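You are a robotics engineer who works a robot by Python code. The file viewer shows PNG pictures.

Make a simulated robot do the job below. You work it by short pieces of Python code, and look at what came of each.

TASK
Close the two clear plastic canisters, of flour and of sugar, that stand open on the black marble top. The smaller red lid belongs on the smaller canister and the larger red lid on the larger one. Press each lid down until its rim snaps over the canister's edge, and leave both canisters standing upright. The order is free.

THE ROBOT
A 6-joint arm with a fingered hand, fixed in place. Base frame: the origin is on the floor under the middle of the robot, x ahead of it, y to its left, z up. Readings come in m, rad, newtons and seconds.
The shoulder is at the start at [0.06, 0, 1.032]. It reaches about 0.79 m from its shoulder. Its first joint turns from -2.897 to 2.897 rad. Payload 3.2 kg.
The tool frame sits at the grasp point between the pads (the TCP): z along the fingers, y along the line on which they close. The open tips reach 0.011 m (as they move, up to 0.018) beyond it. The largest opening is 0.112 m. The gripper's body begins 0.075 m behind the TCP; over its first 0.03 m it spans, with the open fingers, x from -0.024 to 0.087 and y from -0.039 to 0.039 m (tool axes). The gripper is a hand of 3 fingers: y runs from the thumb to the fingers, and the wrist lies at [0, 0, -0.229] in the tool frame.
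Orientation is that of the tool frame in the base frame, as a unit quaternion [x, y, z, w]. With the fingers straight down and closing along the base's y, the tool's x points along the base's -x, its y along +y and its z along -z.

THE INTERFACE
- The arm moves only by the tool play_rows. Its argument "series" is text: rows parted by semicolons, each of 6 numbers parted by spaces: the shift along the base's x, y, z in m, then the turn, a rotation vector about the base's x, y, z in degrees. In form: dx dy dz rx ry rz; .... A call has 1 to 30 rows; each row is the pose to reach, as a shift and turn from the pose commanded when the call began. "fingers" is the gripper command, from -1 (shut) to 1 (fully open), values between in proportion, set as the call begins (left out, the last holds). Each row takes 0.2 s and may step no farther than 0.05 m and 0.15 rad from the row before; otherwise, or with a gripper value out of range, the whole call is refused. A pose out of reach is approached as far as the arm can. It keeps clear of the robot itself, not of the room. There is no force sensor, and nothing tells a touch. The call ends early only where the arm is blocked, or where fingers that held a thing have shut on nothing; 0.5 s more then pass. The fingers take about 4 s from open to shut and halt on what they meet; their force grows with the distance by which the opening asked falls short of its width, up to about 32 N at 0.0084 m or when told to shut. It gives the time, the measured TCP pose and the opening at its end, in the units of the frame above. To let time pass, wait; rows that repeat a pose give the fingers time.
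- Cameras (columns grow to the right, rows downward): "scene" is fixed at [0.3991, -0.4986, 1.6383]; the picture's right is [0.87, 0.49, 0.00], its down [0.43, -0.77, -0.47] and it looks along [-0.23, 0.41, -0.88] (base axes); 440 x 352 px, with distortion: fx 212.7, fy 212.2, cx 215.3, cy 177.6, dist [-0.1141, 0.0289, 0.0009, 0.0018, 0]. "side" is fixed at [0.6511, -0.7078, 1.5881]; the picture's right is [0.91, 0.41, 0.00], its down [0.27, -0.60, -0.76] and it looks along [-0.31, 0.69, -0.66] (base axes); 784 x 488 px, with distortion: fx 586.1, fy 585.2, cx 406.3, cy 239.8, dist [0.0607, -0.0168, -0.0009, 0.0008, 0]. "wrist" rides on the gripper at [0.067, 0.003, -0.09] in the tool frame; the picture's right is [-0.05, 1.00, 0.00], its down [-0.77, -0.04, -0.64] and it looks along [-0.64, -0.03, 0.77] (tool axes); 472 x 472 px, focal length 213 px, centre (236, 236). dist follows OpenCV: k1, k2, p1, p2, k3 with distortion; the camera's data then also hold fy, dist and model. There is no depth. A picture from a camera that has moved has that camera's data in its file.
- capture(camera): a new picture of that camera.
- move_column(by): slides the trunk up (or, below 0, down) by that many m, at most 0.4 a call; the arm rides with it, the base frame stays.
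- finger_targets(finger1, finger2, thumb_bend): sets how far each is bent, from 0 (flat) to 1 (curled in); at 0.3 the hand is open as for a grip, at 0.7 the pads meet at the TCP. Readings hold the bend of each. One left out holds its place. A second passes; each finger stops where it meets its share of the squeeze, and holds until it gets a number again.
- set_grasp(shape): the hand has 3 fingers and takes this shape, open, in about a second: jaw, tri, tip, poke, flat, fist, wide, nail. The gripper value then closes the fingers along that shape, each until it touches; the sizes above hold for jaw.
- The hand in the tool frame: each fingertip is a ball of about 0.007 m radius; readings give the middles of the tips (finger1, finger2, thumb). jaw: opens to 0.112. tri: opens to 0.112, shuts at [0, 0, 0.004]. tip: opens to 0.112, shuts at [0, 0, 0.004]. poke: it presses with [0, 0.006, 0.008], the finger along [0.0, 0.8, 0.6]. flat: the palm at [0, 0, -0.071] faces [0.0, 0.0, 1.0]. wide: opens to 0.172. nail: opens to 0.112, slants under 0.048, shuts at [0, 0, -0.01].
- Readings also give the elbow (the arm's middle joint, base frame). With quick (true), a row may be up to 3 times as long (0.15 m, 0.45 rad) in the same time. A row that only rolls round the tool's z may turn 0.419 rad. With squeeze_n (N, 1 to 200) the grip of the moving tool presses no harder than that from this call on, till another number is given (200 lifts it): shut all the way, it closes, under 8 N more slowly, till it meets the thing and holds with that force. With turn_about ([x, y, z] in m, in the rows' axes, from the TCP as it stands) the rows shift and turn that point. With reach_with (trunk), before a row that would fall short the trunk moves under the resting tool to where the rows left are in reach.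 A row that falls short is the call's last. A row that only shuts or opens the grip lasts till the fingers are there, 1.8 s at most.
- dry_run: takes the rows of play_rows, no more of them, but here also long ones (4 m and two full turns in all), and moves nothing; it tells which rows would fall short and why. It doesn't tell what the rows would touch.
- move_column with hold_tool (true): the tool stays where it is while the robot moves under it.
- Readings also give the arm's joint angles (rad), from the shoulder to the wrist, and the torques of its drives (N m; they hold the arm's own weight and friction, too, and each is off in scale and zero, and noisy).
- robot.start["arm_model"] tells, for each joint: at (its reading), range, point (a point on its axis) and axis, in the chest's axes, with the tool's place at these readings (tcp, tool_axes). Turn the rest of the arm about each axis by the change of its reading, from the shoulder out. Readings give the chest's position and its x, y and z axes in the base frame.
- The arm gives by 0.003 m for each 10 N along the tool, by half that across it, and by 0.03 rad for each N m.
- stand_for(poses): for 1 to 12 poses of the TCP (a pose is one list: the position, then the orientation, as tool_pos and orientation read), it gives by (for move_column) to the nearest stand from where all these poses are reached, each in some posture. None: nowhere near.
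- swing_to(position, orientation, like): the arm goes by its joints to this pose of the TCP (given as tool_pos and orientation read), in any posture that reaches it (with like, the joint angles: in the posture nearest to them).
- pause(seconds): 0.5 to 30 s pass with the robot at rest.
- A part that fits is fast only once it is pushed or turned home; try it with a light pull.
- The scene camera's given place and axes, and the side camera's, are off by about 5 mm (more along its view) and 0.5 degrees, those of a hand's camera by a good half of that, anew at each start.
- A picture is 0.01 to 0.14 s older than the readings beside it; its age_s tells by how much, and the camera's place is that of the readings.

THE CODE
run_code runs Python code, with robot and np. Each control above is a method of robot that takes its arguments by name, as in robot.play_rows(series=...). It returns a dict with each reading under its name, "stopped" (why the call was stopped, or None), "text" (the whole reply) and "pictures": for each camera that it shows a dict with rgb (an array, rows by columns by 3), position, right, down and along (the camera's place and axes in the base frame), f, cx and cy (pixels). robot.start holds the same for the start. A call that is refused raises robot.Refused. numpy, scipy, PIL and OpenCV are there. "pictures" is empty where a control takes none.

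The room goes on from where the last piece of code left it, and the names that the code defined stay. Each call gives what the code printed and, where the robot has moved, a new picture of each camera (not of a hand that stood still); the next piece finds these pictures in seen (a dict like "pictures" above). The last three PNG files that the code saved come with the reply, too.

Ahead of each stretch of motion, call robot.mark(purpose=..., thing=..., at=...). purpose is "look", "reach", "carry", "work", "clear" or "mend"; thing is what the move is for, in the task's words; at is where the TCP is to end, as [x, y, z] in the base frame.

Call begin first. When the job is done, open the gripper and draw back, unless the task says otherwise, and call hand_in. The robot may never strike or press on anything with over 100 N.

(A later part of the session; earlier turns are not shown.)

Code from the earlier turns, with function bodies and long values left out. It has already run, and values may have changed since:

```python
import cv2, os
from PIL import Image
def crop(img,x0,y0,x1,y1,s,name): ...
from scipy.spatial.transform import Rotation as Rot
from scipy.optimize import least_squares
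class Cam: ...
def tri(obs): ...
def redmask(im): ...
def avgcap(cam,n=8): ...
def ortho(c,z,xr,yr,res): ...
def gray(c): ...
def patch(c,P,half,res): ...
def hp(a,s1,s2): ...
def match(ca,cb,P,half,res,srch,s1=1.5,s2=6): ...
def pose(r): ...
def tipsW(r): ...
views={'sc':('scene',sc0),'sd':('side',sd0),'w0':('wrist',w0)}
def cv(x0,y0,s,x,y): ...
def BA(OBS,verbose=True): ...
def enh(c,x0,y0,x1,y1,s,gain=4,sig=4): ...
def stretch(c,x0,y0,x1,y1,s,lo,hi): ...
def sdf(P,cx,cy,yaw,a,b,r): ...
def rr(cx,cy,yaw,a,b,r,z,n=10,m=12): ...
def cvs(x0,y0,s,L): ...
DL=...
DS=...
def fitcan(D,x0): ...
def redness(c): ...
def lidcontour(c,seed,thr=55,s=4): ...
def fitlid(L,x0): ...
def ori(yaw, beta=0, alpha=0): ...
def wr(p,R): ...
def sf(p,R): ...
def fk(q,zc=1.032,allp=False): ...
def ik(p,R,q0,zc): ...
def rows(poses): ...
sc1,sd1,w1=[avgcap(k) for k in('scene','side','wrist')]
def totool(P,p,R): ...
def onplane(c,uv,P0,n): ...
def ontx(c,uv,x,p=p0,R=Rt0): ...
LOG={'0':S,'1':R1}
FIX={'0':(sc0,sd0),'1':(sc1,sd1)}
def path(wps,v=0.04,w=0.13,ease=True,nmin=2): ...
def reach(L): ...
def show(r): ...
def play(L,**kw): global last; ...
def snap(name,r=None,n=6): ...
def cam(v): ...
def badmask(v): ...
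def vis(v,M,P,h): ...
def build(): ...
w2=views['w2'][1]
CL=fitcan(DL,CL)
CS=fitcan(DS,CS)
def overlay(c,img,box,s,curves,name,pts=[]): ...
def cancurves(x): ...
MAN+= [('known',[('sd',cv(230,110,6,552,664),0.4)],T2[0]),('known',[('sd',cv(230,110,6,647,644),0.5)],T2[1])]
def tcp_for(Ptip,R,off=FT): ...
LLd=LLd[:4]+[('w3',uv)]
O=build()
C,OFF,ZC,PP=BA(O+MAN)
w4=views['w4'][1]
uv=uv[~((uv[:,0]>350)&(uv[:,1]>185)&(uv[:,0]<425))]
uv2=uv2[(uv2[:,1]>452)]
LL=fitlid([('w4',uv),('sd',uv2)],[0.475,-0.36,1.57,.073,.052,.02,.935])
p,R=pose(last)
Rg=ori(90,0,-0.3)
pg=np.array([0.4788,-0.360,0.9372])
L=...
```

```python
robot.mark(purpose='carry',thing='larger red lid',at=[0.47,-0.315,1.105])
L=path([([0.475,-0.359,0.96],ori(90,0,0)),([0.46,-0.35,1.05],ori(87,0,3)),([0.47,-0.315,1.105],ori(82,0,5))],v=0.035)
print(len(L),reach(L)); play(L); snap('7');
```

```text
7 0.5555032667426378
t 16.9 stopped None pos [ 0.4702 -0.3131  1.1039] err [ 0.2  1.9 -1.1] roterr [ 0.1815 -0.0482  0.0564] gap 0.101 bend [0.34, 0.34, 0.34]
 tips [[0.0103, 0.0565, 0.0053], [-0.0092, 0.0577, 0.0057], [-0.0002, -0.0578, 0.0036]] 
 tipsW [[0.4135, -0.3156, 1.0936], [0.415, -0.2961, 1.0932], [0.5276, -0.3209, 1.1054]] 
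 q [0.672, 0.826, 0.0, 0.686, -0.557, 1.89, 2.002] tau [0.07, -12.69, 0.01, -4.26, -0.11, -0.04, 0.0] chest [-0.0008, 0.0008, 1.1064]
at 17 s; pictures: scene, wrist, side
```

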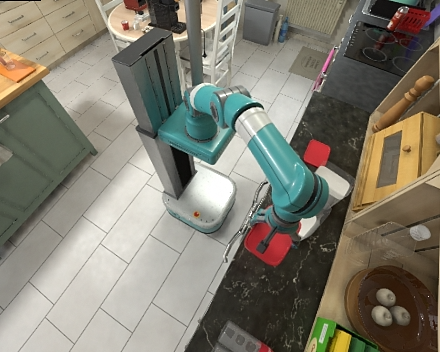

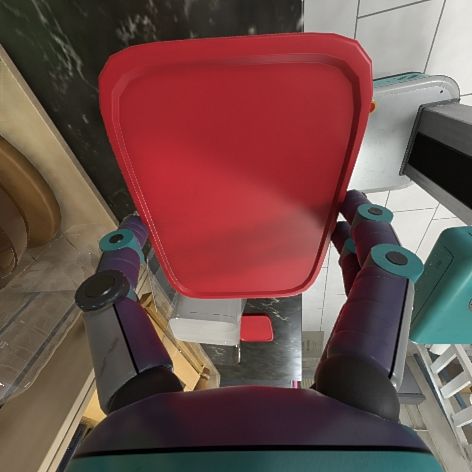

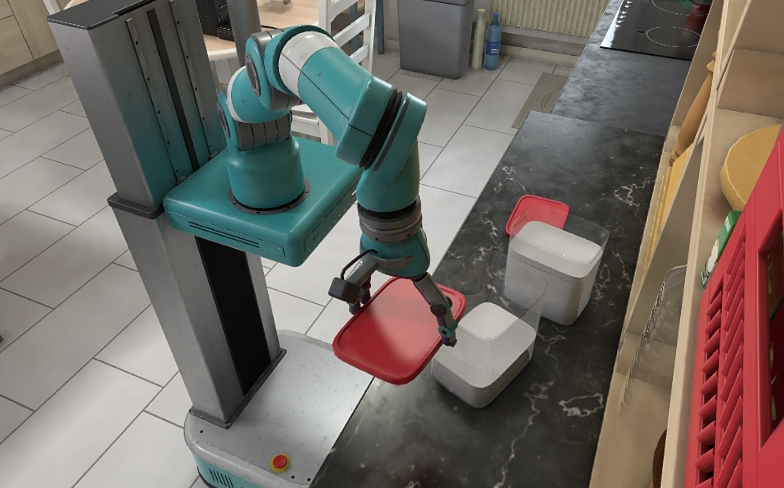

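```python
def lidres(c,uv,p,R,a,b,r,th):
    o=R.inv().apply(c.p-p); d=R.inv().apply(c.ray(uv))
    return np.min([sdf(o+d*((z-o[2])/d[:,2])[:,None],0,0,0,a,b,r) for z in np.linspace(-th,0,4)],0)
def fitlid6(L,p0,Rl,dims,th=0.0105,free=False,lab=''):
    def res(x):
        dd=x[6:9] if free else dims
        return np.concatenate([lidres(c,uv,x[:3],Rot.from_rotvec(x[3:6]*10)*Rl,*dd,x[9] if free else th)*w for c,uv,w in L])*1000
    x0=np.r_[p0,0,0,0]; x0=np.r_[x0,dims,th] if free else x0
    s=least_squares(res,x0,loss='cauchy',f_scale=2,x_scale=0.001); s=least_squares(res,s.x,loss='cauchy',f_scale=0.5,x_scale=0.001); x=s.x; R=Rot.from_rotvec(x[3:6]*10)*Rl
    print(lab,'lid top c',x[:3],'yaw/pitch/roll',R.as_euler('ZYX',degrees=True),x[6:],'med',np.median(np.abs(s.fun)).round(2)); return x[:3],R
def lidcurves(p,R,dims,th=0.0105): return [p+R.apply(rr(0,0,0,*dims,z)) for z in (0,-th)]
DIML=np.array([0.0715,0.0513,0.024])
O=build(); C,OFF,ZC,PP=BA(O+MAN)
p7,R7=pose(last); w7=views['w7'][1]
cw=(C['w7'],lidcontour(w7,(240,150),thr=50),1); cs=(C['sd'],lidcontour(FIX['7'][1],(390,345),thr=45),1); cc=(C['sc'],lidcontour(FIX['7'][0],(275,250),thr=55),0.5)
Rl0=R7*Rot.from_euler('y',180,degrees=True)
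for lab,Lq,fr in(('w',[cw],0),('sd',[cs],0),('sd+sc',[cs,cc],0),('all free',[cw,cs,cc],1),('all',[cw,cs,cc],0)):
    pl,Rl=fitlid6(Lq,p7,Rl0,DIML,free=fr,lab=lab); print('    in tool',totool(pl,p7,R7),(Rl0.inv()*Rl).as_rotvec(degrees=True))
overlay(C['sd'],FIX['7'][1].rgb,(320,260,480,395),8,lidcurves(pl,Rl,DIML),'a.png',tipsW(last))
Image.fromarray(enh(w2,170,180,330,350,8,3,5)).save('b.png')
Image.fromarray(enh(w1,215,235,345,335,10,3,5)).save('c.png')
```

```text
rms 0.3993550005921345 max 2.03109782479742 zc 0.9248820740872229 0.0009062603880944258
[[-0.0003  0.0001 -0.0009  0.0059 -0.0099 -0.0001]
 [ 0.001  -0.001   0.0045 -0.0054 -0.0013 -0.0024]
 [-0.0009 -0.0017  0.0004  0.0043  0.0006 -0.0065]]
[[0.0011 0.001  0.0012 0.001  0.0015 0.0019]
 [0.0015 0.0009 0.0013 0.0011 0.0019 0.0016]
 [0.0008 0.0007 0.0008 0.0011 0.0015 0.0018]]
[[-0.0001 -0.0002  0.0005 -0.0003  0.0009  0.0001]
 [ 0.0002  0.     -0.0001 -0.0009 -0.0008  0.0009]
 [ 0.0003  0.     -0.0001 -0.0004 -0.0011 -0.0019]
 [-0.0005  0.0005  0.0005  0.0012  0.0008  0.0007]
 [ 0.0008 -0.0003  0.0002 -0.0006 -0.002  -0.0008]
 [-0.0001 -0.     -0.     -0.      0.0004 -0.0002]
 [-0.0003 -0.0001 -0.0003 -0.      0.001  -0.0001]
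 [-0.0002  0.     -0.0007  0.0019  0.0005  0.0003]]
w lid top c [ 0.4705 -0.316   1.1011] yaw/pitch/roll [81.6029  0.3246 -4.7423] [] med 0.21
    in tool [ 0.0028 -0.0005  0.0029] [ 0.2808  0.5478 -0.4084]
sd lid top c [ 0.4605 -0.2998  1.0785] yaw/pitch/roll [83.2591  3.1942 -2.0056] [] med 0.62
    in tool [-0.0117  0.0136  0.0244] [2.9844 3.3008 1.4076]
sd+sc lid top c [ 0.4702 -0.3147  1.1035] yaw/pitch/roll [81.0622  0.5829 -7.0496] [] med 0.93
    in tool [ 0.0016 -0.0002  0.0004] [-2.0235  0.8696 -0.9079]
all free lid top c [ 0.4703 -0.3166  1.1021] yaw/pitch/roll [81.6131  0.4897 -4.6959] [0.0709 0.0507 0.0236 0.0067] med 0.29
    in tool [ 0.0034 -0.0004  0.0019] [ 0.3278  0.7112 -0.3845]
all lid top c [ 0.4704 -0.3159  1.1012] yaw/pitch/roll [81.6092  0.4856 -4.9413] [] med 0.36
    in tool [ 0.0028 -0.0003  0.0028] [ 0.0825  0.7083 -0.3872]
at 17 s; pictures: a.png, b.png, c.png
```

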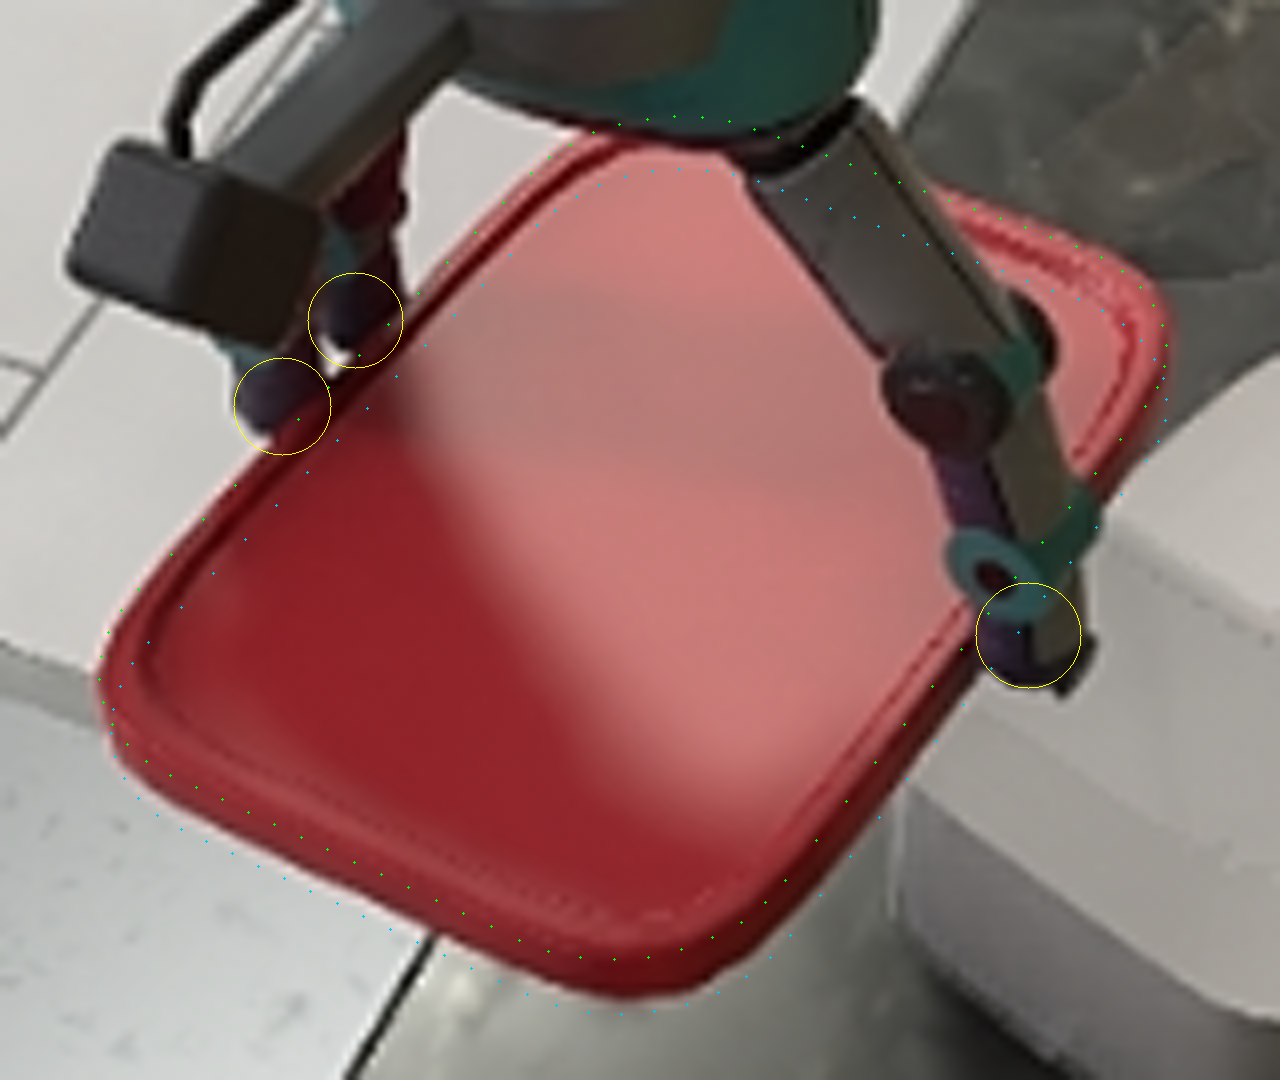

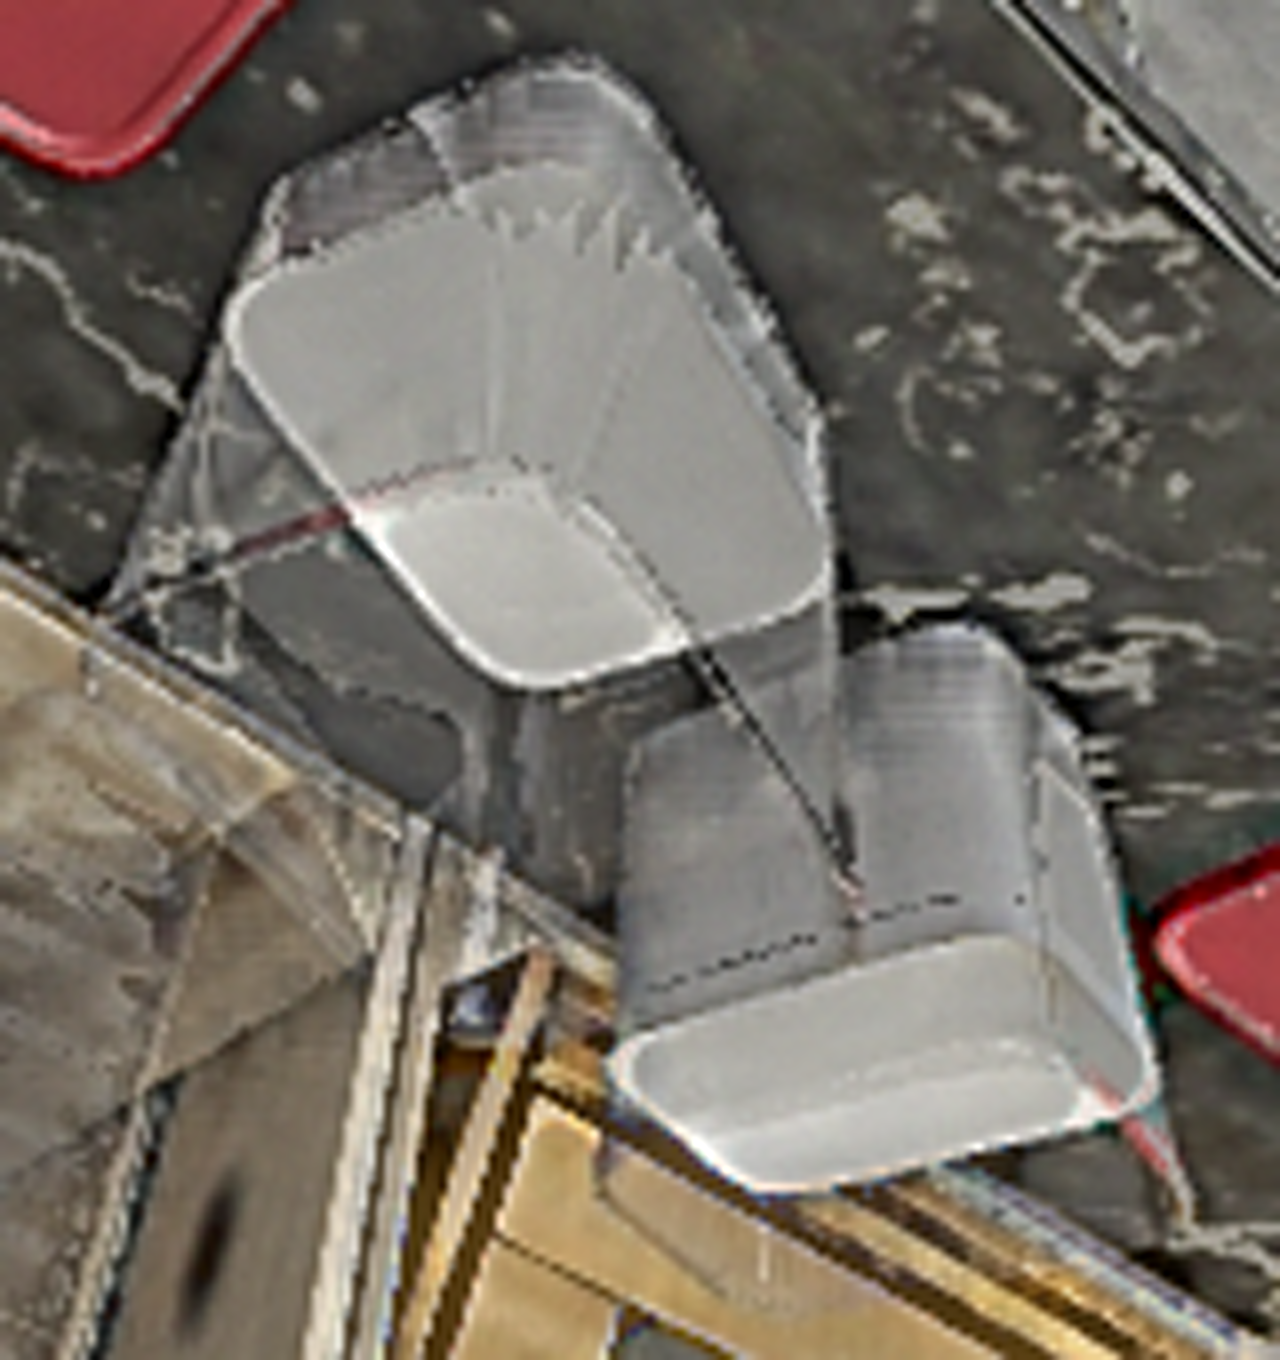

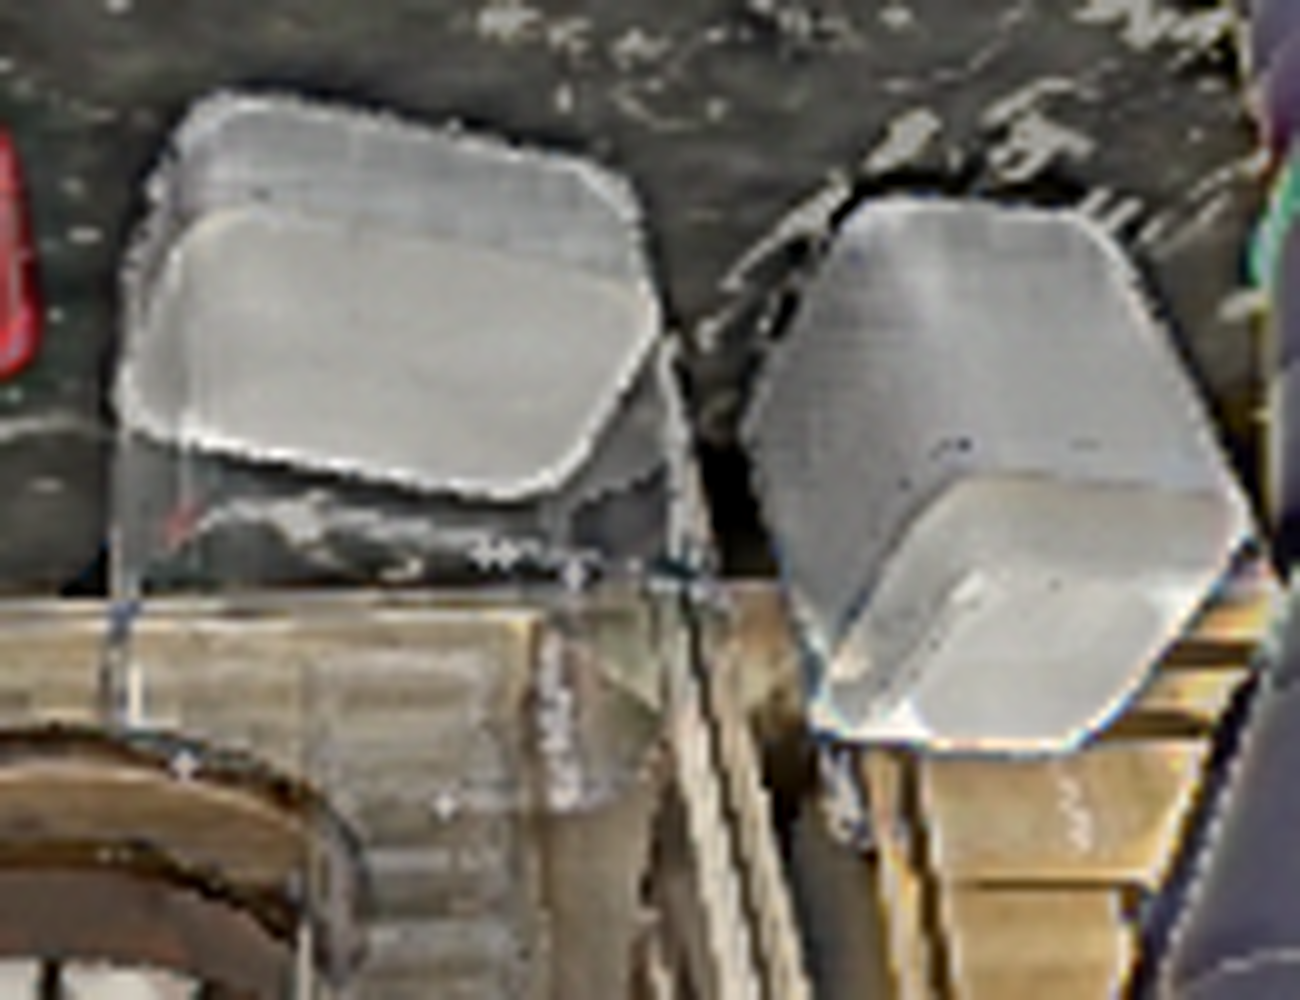

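```python
T7=tipsW(LOG['7']);T3=tipsW(LOG['3'])
MAN+=[('known',[('sd',cv(320,260,8,281,393),0.5)],T7[0]),('known',[('sd',cv(320,260,8,358,310),0.5)],T7[1]),('known',[('sd',cv(320,260,8,1026,633),0.6)],T7[2]),
      ('known',[('sd',cv(350,340,6,323,634),0.5)],T3[0]),('known',[('sd',cv(350,340,6,364,548),0.5)],T3[1])]
C,OFF,ZC,PP=BA(O+MAN,False); print(ZC,OFF)
DL['rim']=DL['rim'][:2]+[('w2',cvs(170,180,8,[(130,600),(230,550),(330,508),(430,467),(510,458),(590,500),(690,630),(770,745),(850,870),(858,930),(88,660),(200,825),(320,945),(450,1030)])),('w1',cvs(215,235,10,[(183,768),(447,803),(570,808),(490,548),(310,517)]))]
DS['rim']=DS['rim'][:2]+[('w2',cvs(170,180,8,[(600,1185),(660,1240),(740,1310),(850,1318),(1190,1210),(1150,1140),(1090,1070),(1000,1035),(900,1058),(780,1098),(690,1128)])),('w1',cvs(215,235,10,[(850,820),(905,690),(965,585),(1100,575),(1000,850)]))]
from scipy.ndimage import map_coordinates
def edges(c,P,cen,rng=2.0,thr=12):
    uv=c.proj(P); t=np.roll(uv,-1,0)-np.roll(uv,1,0); n=np.c_[t[:,1],-t[:,0]]; n/=np.linalg.norm(n,axis=1)[:,None]
    n*=np.sign(((uv-c.proj(cen))*n).sum(1))[:,None]
    s=np.arange(-rng,rng+.01,0.1); g=cv2.GaussianBlur(gray(c),(0,0),0.7); out=[]
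    for u,m in zip(uv,n):
        q=u+s[:,None]*m; pr=map_coordinates(g,[q[:,1],q[:,0]],order=3,prefilter=False); d=-np.gradient(pr,0.1); i=d.argmax()
        if 0<i<len(s)-1 and d[i]>thr: out.append(q[i])
    return np.array(out)
for it in range(2):
    for D,X in ((DL,CL),(DS,CS)):
        D['con']=[(v,edges(C[v],rr(*X[:3],*X[7:11],n=4,m=8),np.r_[X[:2],X[10]],thr=5)) for v in ('sd','sc','w0','w1','w2')]
    CL=fitcan(DL,CL);CS=fitcan(DS,CS)
for D,X in ((DL,CL),(DS,CS)):
    for k,q in (('con',X[7:11]),('rim',X[3:7])):
        for v,uv in D[k]:
            s=least_squares(lambda x:sdf(C[v].onz(uv,q[3]),*x,*q[:3])*1000,X[:3],loss='soft_l1',x_scale=.001); print(k,v,len(uv),s.x[:2],np.degrees(s.x[2]).round(2),np.abs(s.fun).mean().round(2))
cw=(C['w7'],)+cw[1:];cs=(C['sd'],)+cs[1:];cc=(C['sc'],)+cc[1:]
for lab,Lq,fr in(('w',[cw],0),('all free',[cw,cs,cc],1)):
    pl,Rl=fitlid6(Lq,p7,Rl0,DIML,free=fr,lab=lab); print('    in tool',totool(pl,p7,R7),(Rl0.inv()*Rl).as_rotvec(degrees=True))
```

```text
0.9248995878450951 {'scene': array([-0.0001,  0.0004, -0.0008,  0.0057, -0.0094,  0.0005]), 'side': array([ 0.0014, -0.0006,  0.005 , -0.0058, -0.0008, -0.0018]), 'wrist': array([-0.001 , -0.0017,  0.0005,  0.0043,  0.0002, -0.006 ])}
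c [ 0.5379 -0.1982] yaw 71.35604328587556 rim [0.07   0.051  0.0267 1.0657] con [0.0668 0.048  0.0223 0.9703] base [0.0643 0.0465 0.0199] rms 1.2041997277132896
c [ 0.5871 -0.0348] yaw -11.752747470126879 rim [0.0613 0.0452 0.02   1.0543] con [0.0599 0.0428 0.0205 1.025 ] base [0.059  0.044  0.0255] rms 1.1790239134552087
c [ 0.5378 -0.1982] yaw 71.29694728351357 rim [0.07   0.051  0.0267 1.0658] con [0.0669 0.0481 0.0224 0.9703] base [0.0643 0.0465 0.02  ] rms 1.2788917735590906
c [ 0.5871 -0.0347] yaw -11.687470284023432 rim [0.0613 0.0452 0.0202 1.0543] con [0.06   0.0428 0.0208 1.025 ] base [0.059  0.0441 0.0256] rms 1.1971587277960665
con sd 48 [ 0.5381 -0.1979] 71.24 0.44
con sc 46 [ 0.5375 -0.1982] 71.91 0.67
con w0 38 [ 0.5375 -0.198 ] 70.97 0.76
con w1 44 [ 0.5381 -0.1982] 71.11 0.83
con w2 43 [ 0.5374 -0.1981] 71.18 0.53
rim sd 20 [ 0.5378 -0.1987] 72.99 0.98
rim sc 9 [ 0.5409 -0.2005] 68.77 2.13
rim w2 14 [ 0.5369 -0.1998] 70.14 1.21
rim w1 5 [ 0.5392 -0.1993] 71.97 0.64
con sd 47 [ 0.587  -0.0348] -11.81 0.35
con sc 47 [ 0.5868 -0.0348] -11.83 0.37
con w0 24 [ 0.5873 -0.0347] -12.0 0.45
con w1 37 [ 0.5869 -0.0346] -11.81 0.49
con w2 39 [ 0.5873 -0.0349] -11.65 0.43
rim sd 19 [ 0.5881 -0.0332] -11.98 1.24
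rim sc 10 [ 0.5865 -0.0355] -11.13 0.64
rim w2 11 [ 0.5853 -0.0356] -6.43 1.97
rim w1 5 [ 0.5874 -0.0315] -5.1 0.78
w lid top c [ 0.4706 -0.3159  1.101 ] yaw/pitch/roll [81.6425  0.3286 -4.7365] [] med 0.21
    in tool [ 0.0027 -0.0005  0.0029] [ 0.2866  0.5483 -0.3686]
all free lid top c [ 0.4705 -0.3163  1.1019] yaw/pitch/roll [81.64    0.5063 -4.7088] [0.071  0.0508 0.0237 0.0067] med 0.29
    in tool [ 0.0032 -0.0005  0.002 ] [ 0.3149  0.7255 -0.3562]
at 17 s; pictures: none, as the robot has not moved
```

```python
FL=Rot.from_euler('y',180,degrees=True)
def tool_for_lid(Pl,yaw,t_in,rv_in):
    Rl=Rot.from_euler('z',yaw,degrees=True); R=Rl*Rot.from_rotvec(rv_in,degrees=True).inv()*FL.inv()
    return np.array(Pl)-R.apply(t_in),R
ph,Rh=tool_for_lid([0.5378,-0.1982,1.082],71.3,[0.003,-0.0005,0.0024],[0.3,0.6,-0.36])
robot.mark(purpose='carry',thing='larger red lid',at=ph.tolist())
L=path([([0.512,-0.25,1.103],ori(76,0,4)),(ph+[-0.002,-0.004,0.009],Rh*Rot.from_euler('x',1.2,degrees=True)),(ph,Rh)],v=0.028)
print(len(L),reach(L)); play(L); snap('8')
def inhand(name,dims,seed=(240,150)):
    p,R=pose(LOG[name]); c=cam('w'+name); Rl0=R*FL
    pl,Rl=fitlid6([(c,lidcontour(c,seed,thr=50),1)],p,Rl0,dims,th=0.007)
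    t=totool(pl,p,R);rv=(Rl0.inv()*Rl).as_rotvec(degrees=True);print('in tool',t,rv);return pl,Rl,t,rv
pl,Rl,t,rv=inhand('8',DIML)
overlay(C['sd'],FIX['8'][1].rgb,(410,230,570,380),8,lidcurves(pl,Rl,DIML,0.007)+[rr(*CL[:7])],'a.png');
```

```text
7 0.5554948398600013
t 18.8 stopped None pos [ 0.5387 -0.1956  1.0837] err [ 0.4507 -0.385  -0.7286] roterr [ 0.2749  0.0261 -0.0505] gap 0.101 bend [0.34, 0.34, 0.34]
 tips [[0.0103, 0.0565, 0.0053], [-0.0092, 0.0577, 0.0057], [-0.0002, -0.0578, 0.0036]] 
 tipsW [[0.4819, -0.1875, 1.0781], [0.4869, -0.1686, 1.0779], [0.5936, -0.2136, 1.0803]] 
 q [0.394, 0.942, 0.0, 0.532, -0.674, 2.049, 2.381] tau [0.21, -13.84, 0.16, -4.0, 0.03, -0.13, 0.06] chest [-0.0006, 0.0007, 1.1064]
 lid top c [ 0.5382 -0.198   1.0818] yaw/pitch/roll [71.3146 -0.1872  0.2348] [] med 0.26
in tool [ 0.0024 -0.0003  0.0019] [ 0.4226  0.6643 -0.2952]
at 19 s; pictures: scene, wrist, side, a.png
```

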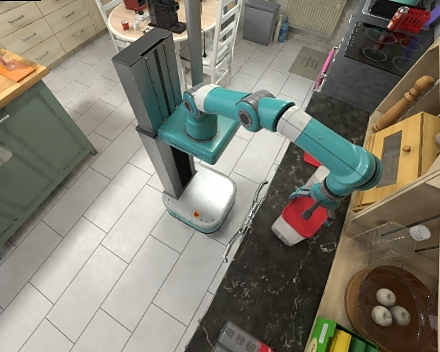

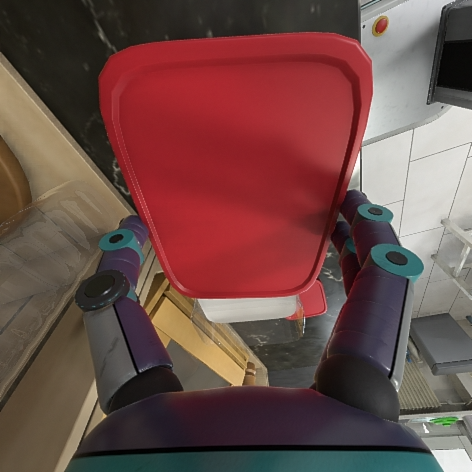

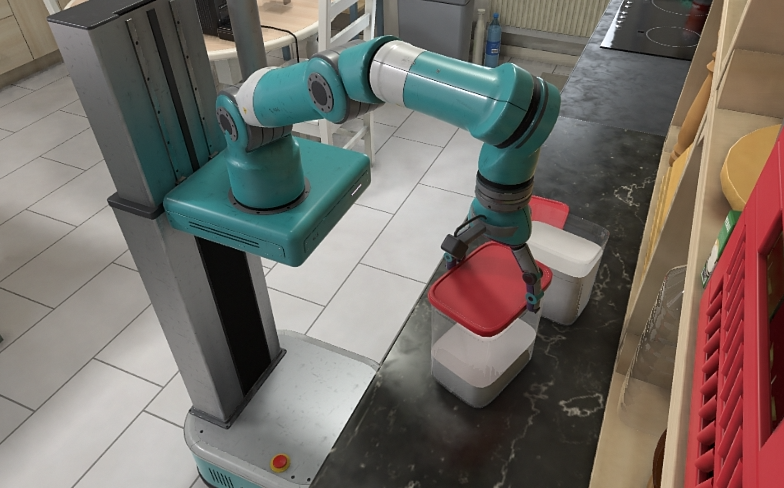

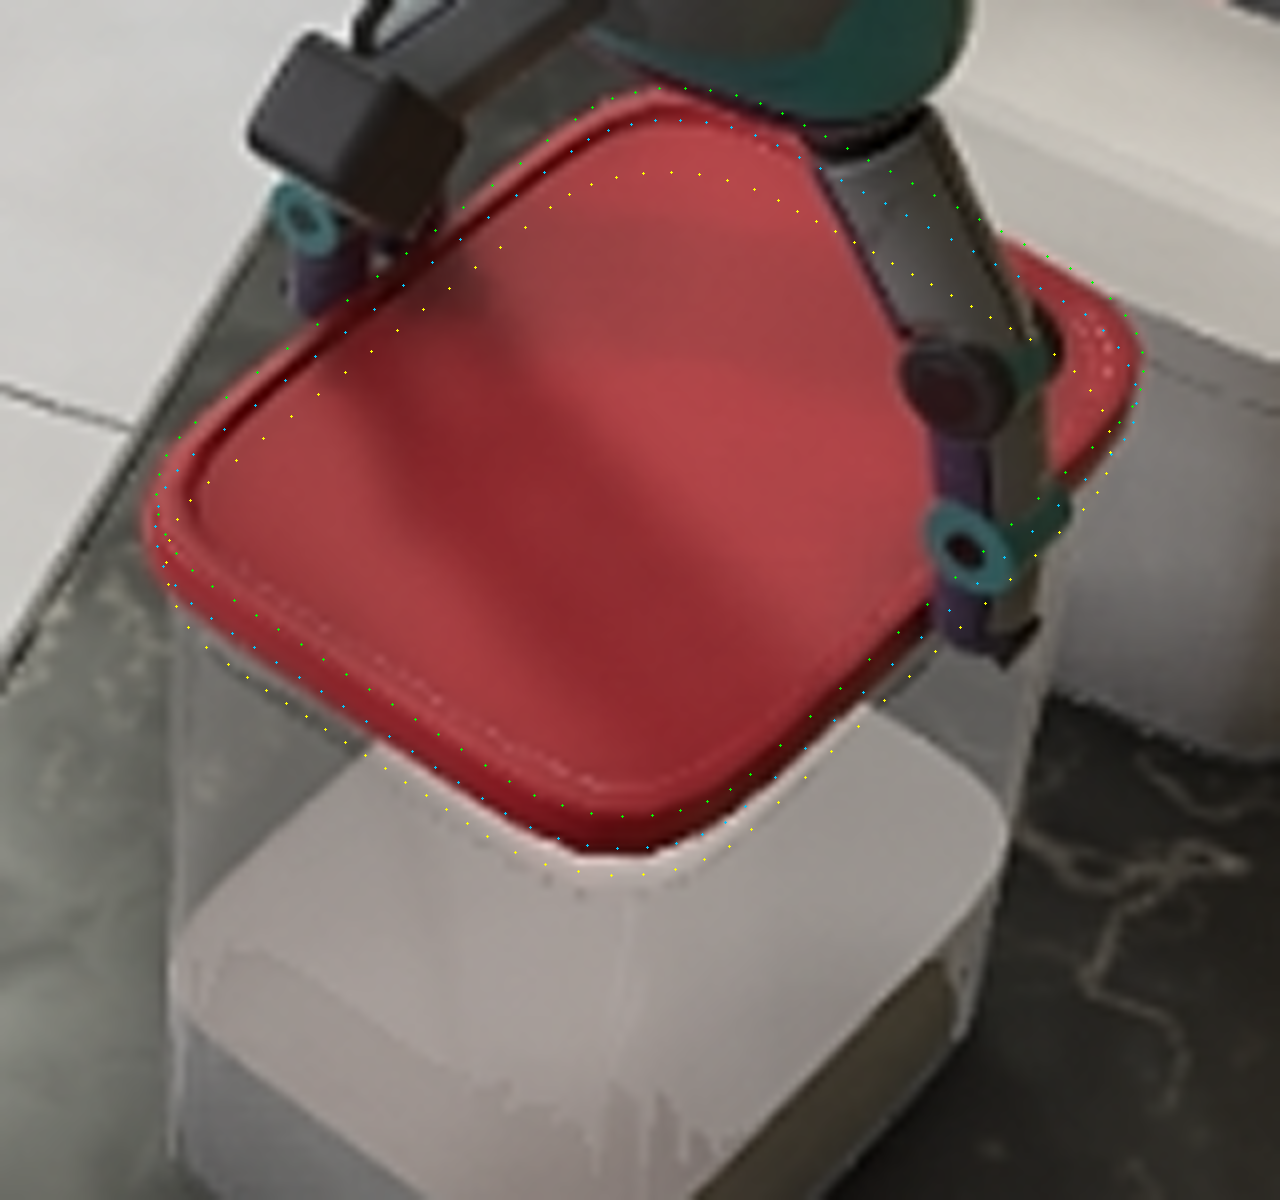

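```python
pd=ph+[0,0.0002,-0.011]
robot.mark(purpose='carry',thing='larger red lid',at=pd.tolist())
play([(ph+[0,0,-0.005],Rh),(ph+[0,0,-0.0085],Rh),(pd,Rh)]); snap('9')
pl,Rl,t,rv=inhand('9',DIML)
overlay(C['sd'],FIX['9'][1].rgb,(410,230,570,380),8,lidcurves(pl,Rl,DIML,0.007)+[rr(*CL[:7])],'a.png');
```

```text
t 19.7 stopped None pos [ 0.5381 -0.1953  1.0727] err [-0.1493 -0.285  -0.7286] roterr [ 0.182  -0.0409 -0.0512] gap 0.1007 bend [0.34, 0.34, 0.34]
 tips [[0.0103, 0.0565, 0.0053], [-0.0092, 0.0577, 0.0057], [0.0001, -0.057, 0.003]] 
 tipsW [[0.4813, -0.1872, 1.067], [0.4863, -0.1683, 1.0668], [0.5922, -0.2133, 1.07]] 
 q [0.394, 0.92, 0.0, 0.616, -0.623, 1.957, 2.429] tau [-0.2, -12.16, 0.08, -3.55, -0.11, 0.17, 0.03] chest [-0.001, 0.0009, 1.1064]
 lid top c [ 0.5368 -0.1991  1.0718] yaw/pitch/roll [71.3826 -0.3395 -0.1141] [] med 0.25
in tool [ 0.0041 -0.      0.0009] [ 0.1671  0.446  -0.226 ]
at 20 s; pictures: scene, wrist, side, a.png
```

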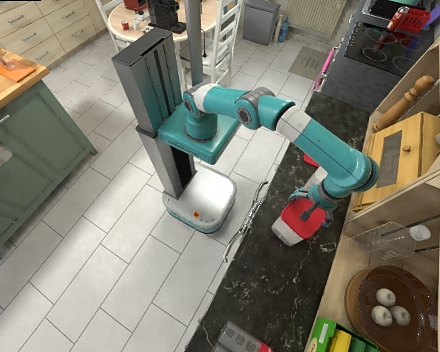

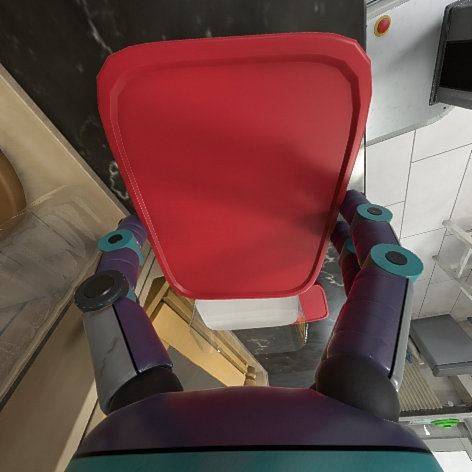

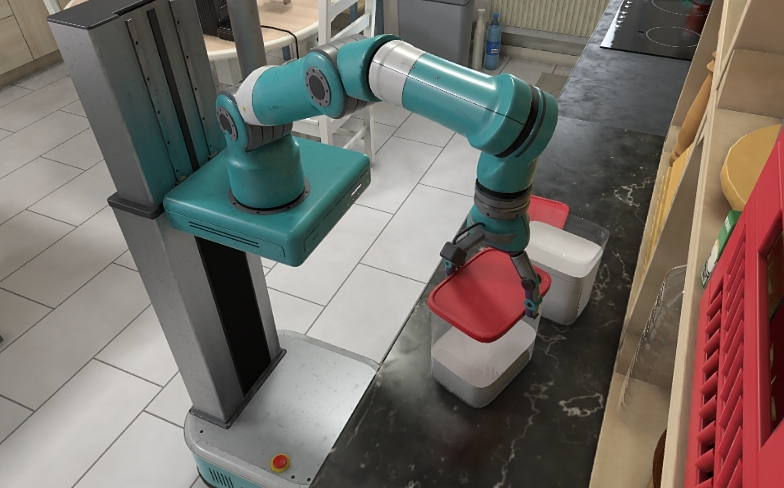

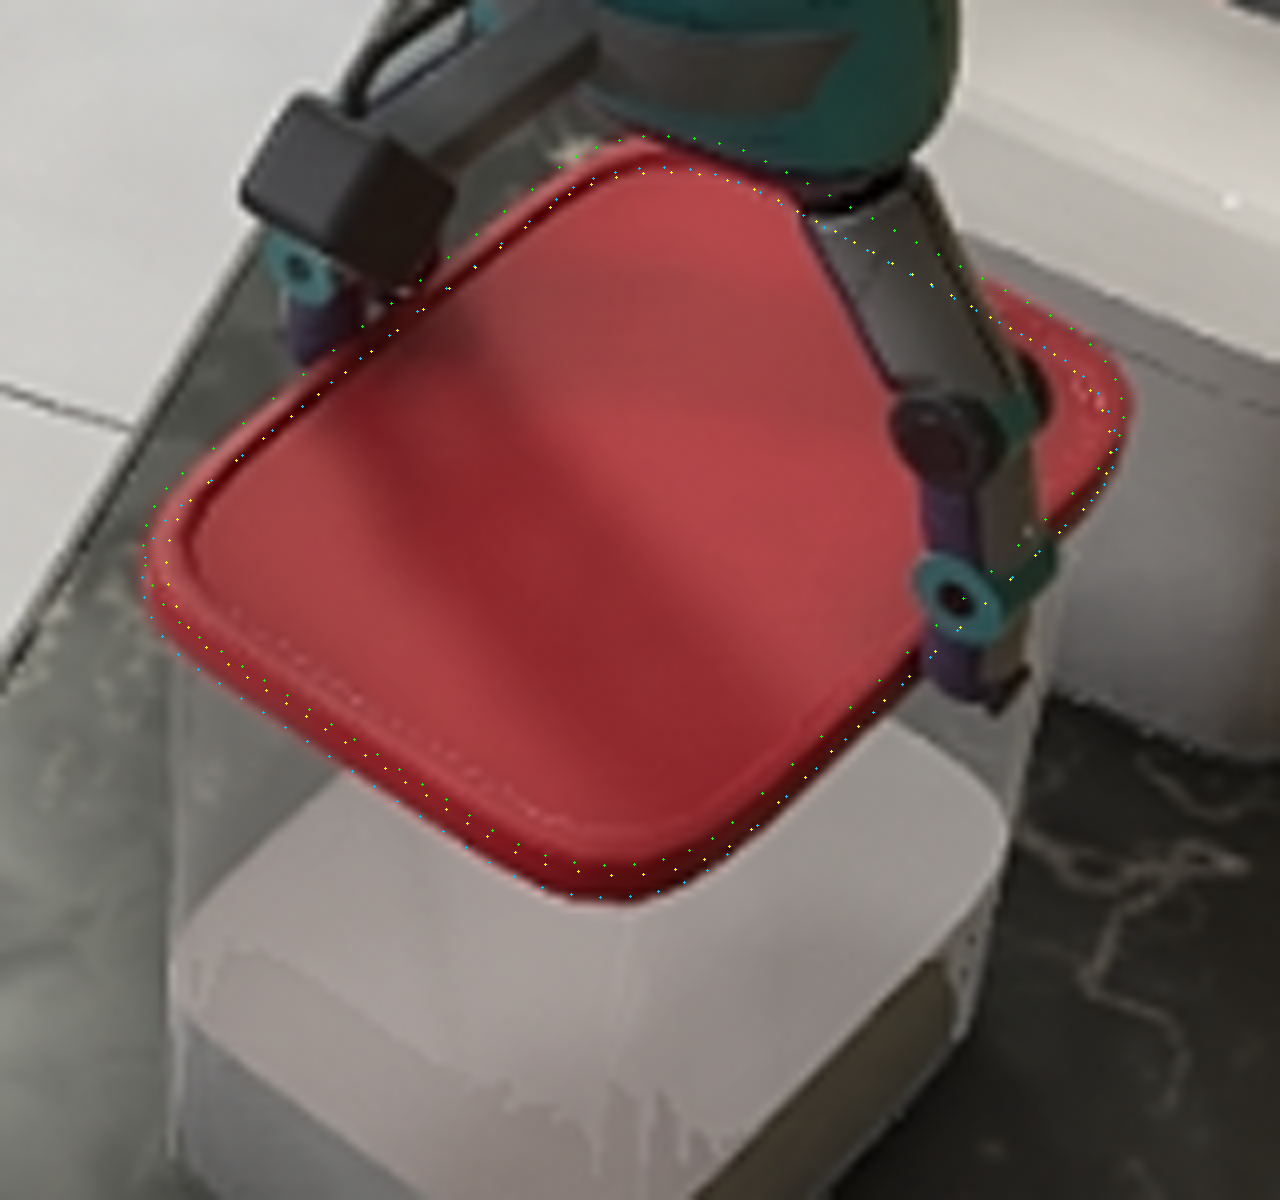

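```python
Rp=ori(71.5,0,6); pu=np.array([0.5375,-0.1985,1.103])
robot.mark(purpose='clear',thing='larger red lid',at=pu.tolist())
L=[(pd,Rh),(pd+[0,0,0.007],Rh),(pd+[0,-0.001,0.02],ori(71.5,0,2.5)),(pu,Rp)]
print(reach(L)); play(L,fingers=0.5); snap('10'); inhand('10',DIML)
robot.mark(purpose='reach',thing='larger red lid',at=[0.5375,-0.1985,1.094])
play([(pu+[0,0,-0.009*s],Rp) for s in np.linspace(0,1,17)[1:]],fingers=-1,squeeze_n=200); snap('11')
crop(FIX['11'][1].rgb,410,200,570,380,7,'a.png')
```

```text
0.5539462166475183
t 22.2 stopped None pos [ 0.5379 -0.1979  1.102 ] err [ 0.4  0.6 -1. ] roterr [ 0.0078 -0.3246  0.2483] gap 0.1293 bend [0.22, 0.22, 0.12]
 tips [[0.0103, 0.0707, 0.0005], [-0.0101, 0.071, -0.001], [-0.0004, -0.0717, -0.0026]] 
 tipsW [[0.468, -0.1857, 1.0937], [0.4739, -0.1662, 1.0952], [0.6054, -0.2198, 1.1125]] 
 q [0.4, 0.778, 0.0, 0.787, -0.538, 1.772, 2.513] tau [0.0, -12.8, 0.21, -4.28, -0.07, -0.09, 0.04] chest [-0.0009, 0.0008, 1.1063]
 lid top c [ 0.5379 -0.1984  1.0722] yaw/pitch/roll [71.3362  0.0056 -0.1777] [] med 0.18
in tool [0.0005 0.0031 0.0296] [ 6.1276  0.1385 -0.4054]
t 30.5 stopped None pos [ 0.536  -0.1982  1.0946] err [-1.5  0.3  0.6] roterr [ 0.1935 -0.1909  0.2553] gap 0.0 bend [0.77, 0.77, 0.76]
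 tips [[0.0097, -0.0064, 0.0004], [-0.01, -0.0068, 0.0004], [0.0, 0.0011, -0.0033]] 
 tipsW [[0.539, -0.2094, 1.0948], [0.5456, -0.1908, 1.095], [0.5346, -0.1978, 1.0978]] 
 q [0.398, 0.771, 0.0, 0.827, -0.518, 1.728, 2.532] tau [-0.2, -12.97, 0.15, -4.07, -0.14, -0.09, 0.05] chest [-0.0008, 0.0008, 1.1064]
at 30 s; pictures: scene, wrist, side, a.png
```

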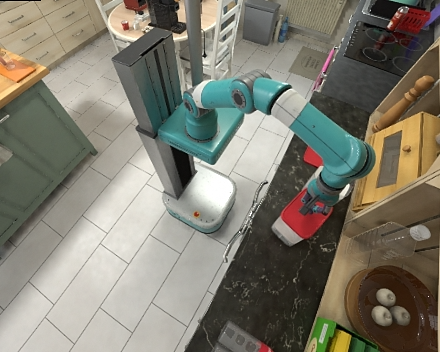

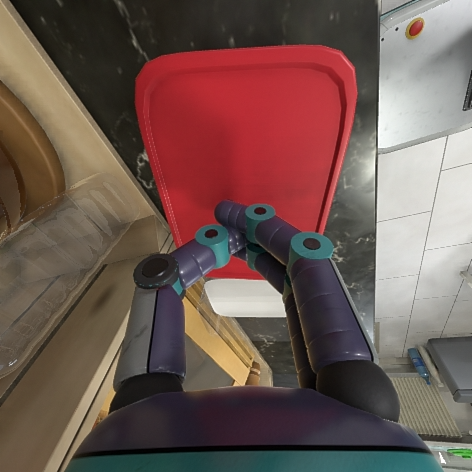

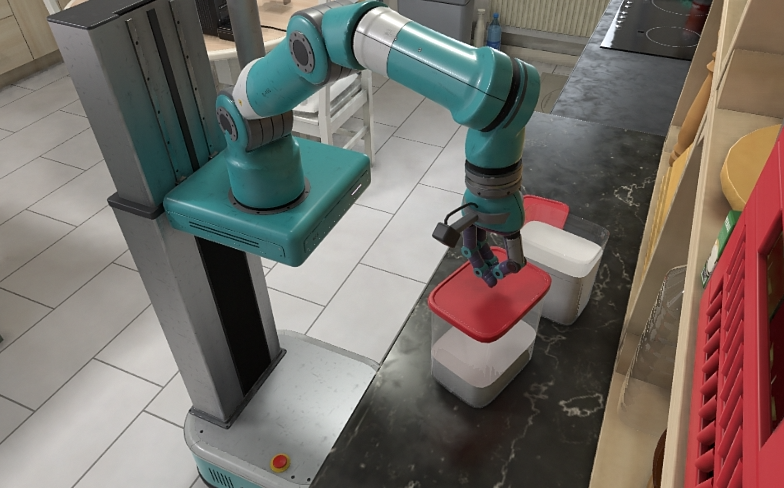

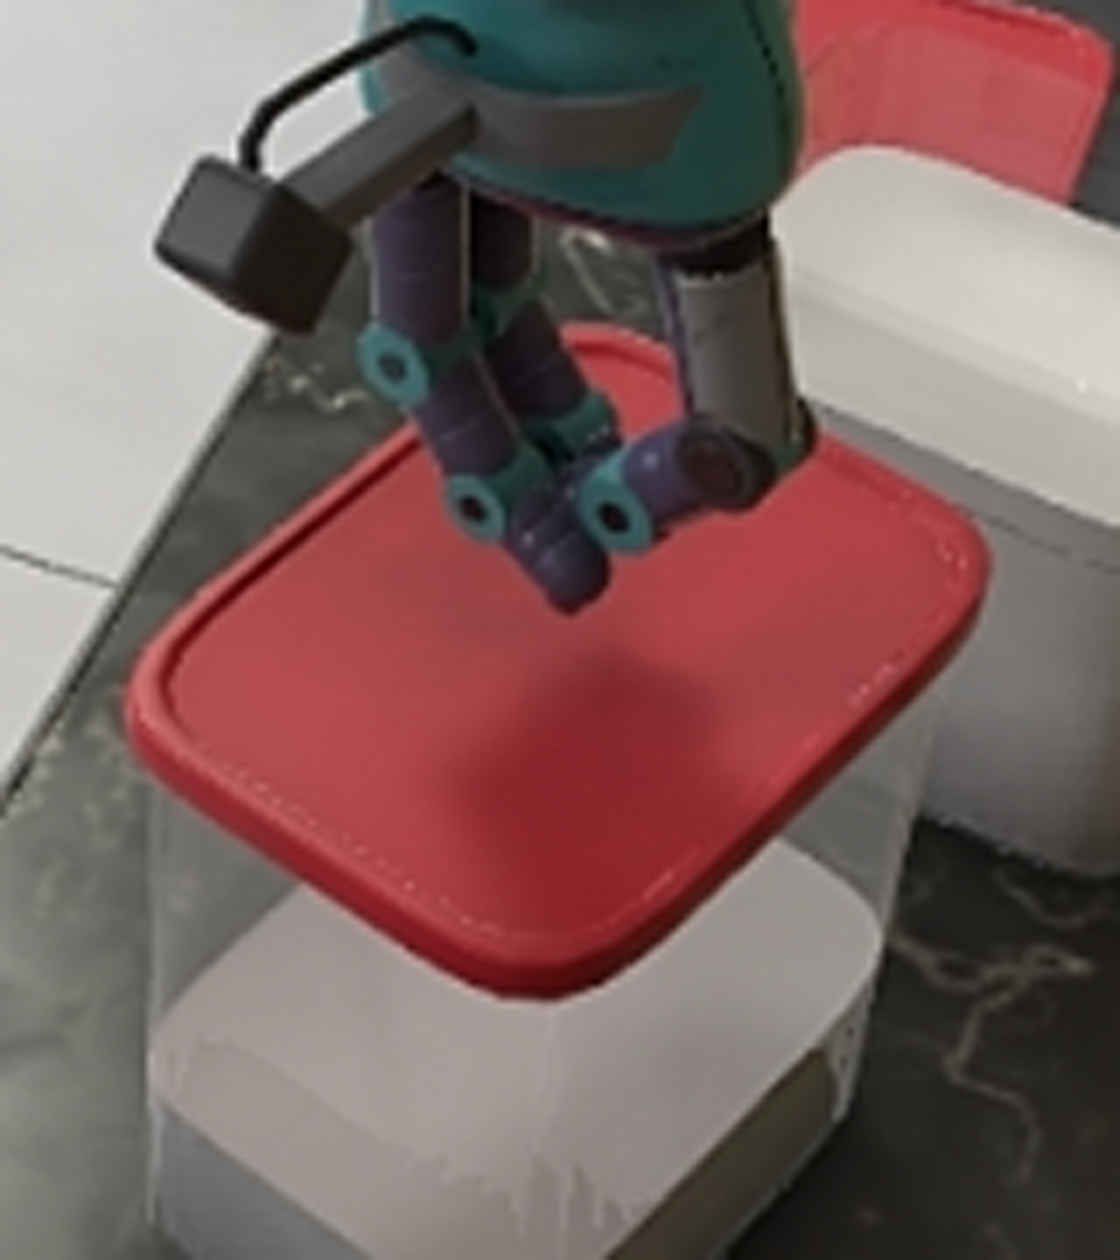

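```python
def sidedrop(nameA,nameB,p,R,dims,sel):
    c=cam('sd'); P=p+R.apply(rr(0,0,0,*dims,-0.007,n=8,m=30)); P=P[sel(c.proj(P))]
    dz=np.arange(-0.012,0.0061,0.0001); out=[]
    for nm in (nameA,nameB):
        g=FIX[nm][1].f[...,1]; pr=[]
        for d in dz:
            uv=c.proj(P+[0,0,d]); pr.append(map_coordinates(g,[uv[:,1],uv[:,0]],order=1).mean())
        gr=-np.gradient(cv2.GaussianBlur(np.array(pr)[:,None],(1,0),0,sigmaY=6)[:,0]); out.append(dz[gr.argmax()])
    print('edge dz mm',np.array(out)*1000,'drop',round((out[0]-out[1])*1000,2))
PLL=np.array([0.5379,-0.1984,1.0722]);RLL=Rot.from_euler('z',71.3,degrees=True)
selL=lambda uv:(uv[:,1]>322)
Rq=ori(71.5,0,3); pq=tcp_for([0.5379,-0.1984,1.066],Rq,[0,-0.0066,0.0004])
robot.mark(purpose='work',thing='larger red lid',at=pq.tolist())
play([(pq+[0,0,0.02],ori(71.5,0,4)),(pq+[0,0,0.013],Rq),(pq+[0,0,0.008],Rq),(pq+[0,0,0.004],Rq),(pq,Rq)]); snap('12')
sidedrop('11','12',PLL,RLL,DIML,selL); inhand('12',DIML)
crop(FIX['12'][1].rgb,410,200,570,380,7,'a.png')
```

```text
t 32.0 stopped None pos [ 0.5294 -0.1942  1.0743] err [-2.2298  2.102   8.246 ] roterr [-0.3849 -0.7969  0.1723] gap 0.0 bend [0.79, 0.79, 0.77]
 tips [[0.0099, -0.0103, -0.0036], [-0.0095, -0.0099, -0.0029], [-0.0006, 0.0025, -0.0049]] 
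 tipsW [[0.5358, -0.2067, 1.0786], [0.5416, -0.1882, 1.0778], [0.5269, -0.1927, 1.079]] 
 q [0.394, 0.78, 0.0, 0.888, -0.51, 1.689, 2.553] tau [0.25, -4.29, 0.27, -0.08, -0.28, -0.52, 0.09] chest [-0.0027, 0.0018, 1.106]
edge dz mm [-1.9 -3.3] drop 1.4
 lid top c [ 0.5375 -0.1988  1.0705] yaw/pitch/roll [71.3757 -0.9923 -0.3843] [] med 0.23
in tool [ 0.0018 -0.0089  0.0044] [ 3.4909 -1.0942 -0.3367]
at 32 s; pictures: scene, wrist, side, a.png
```

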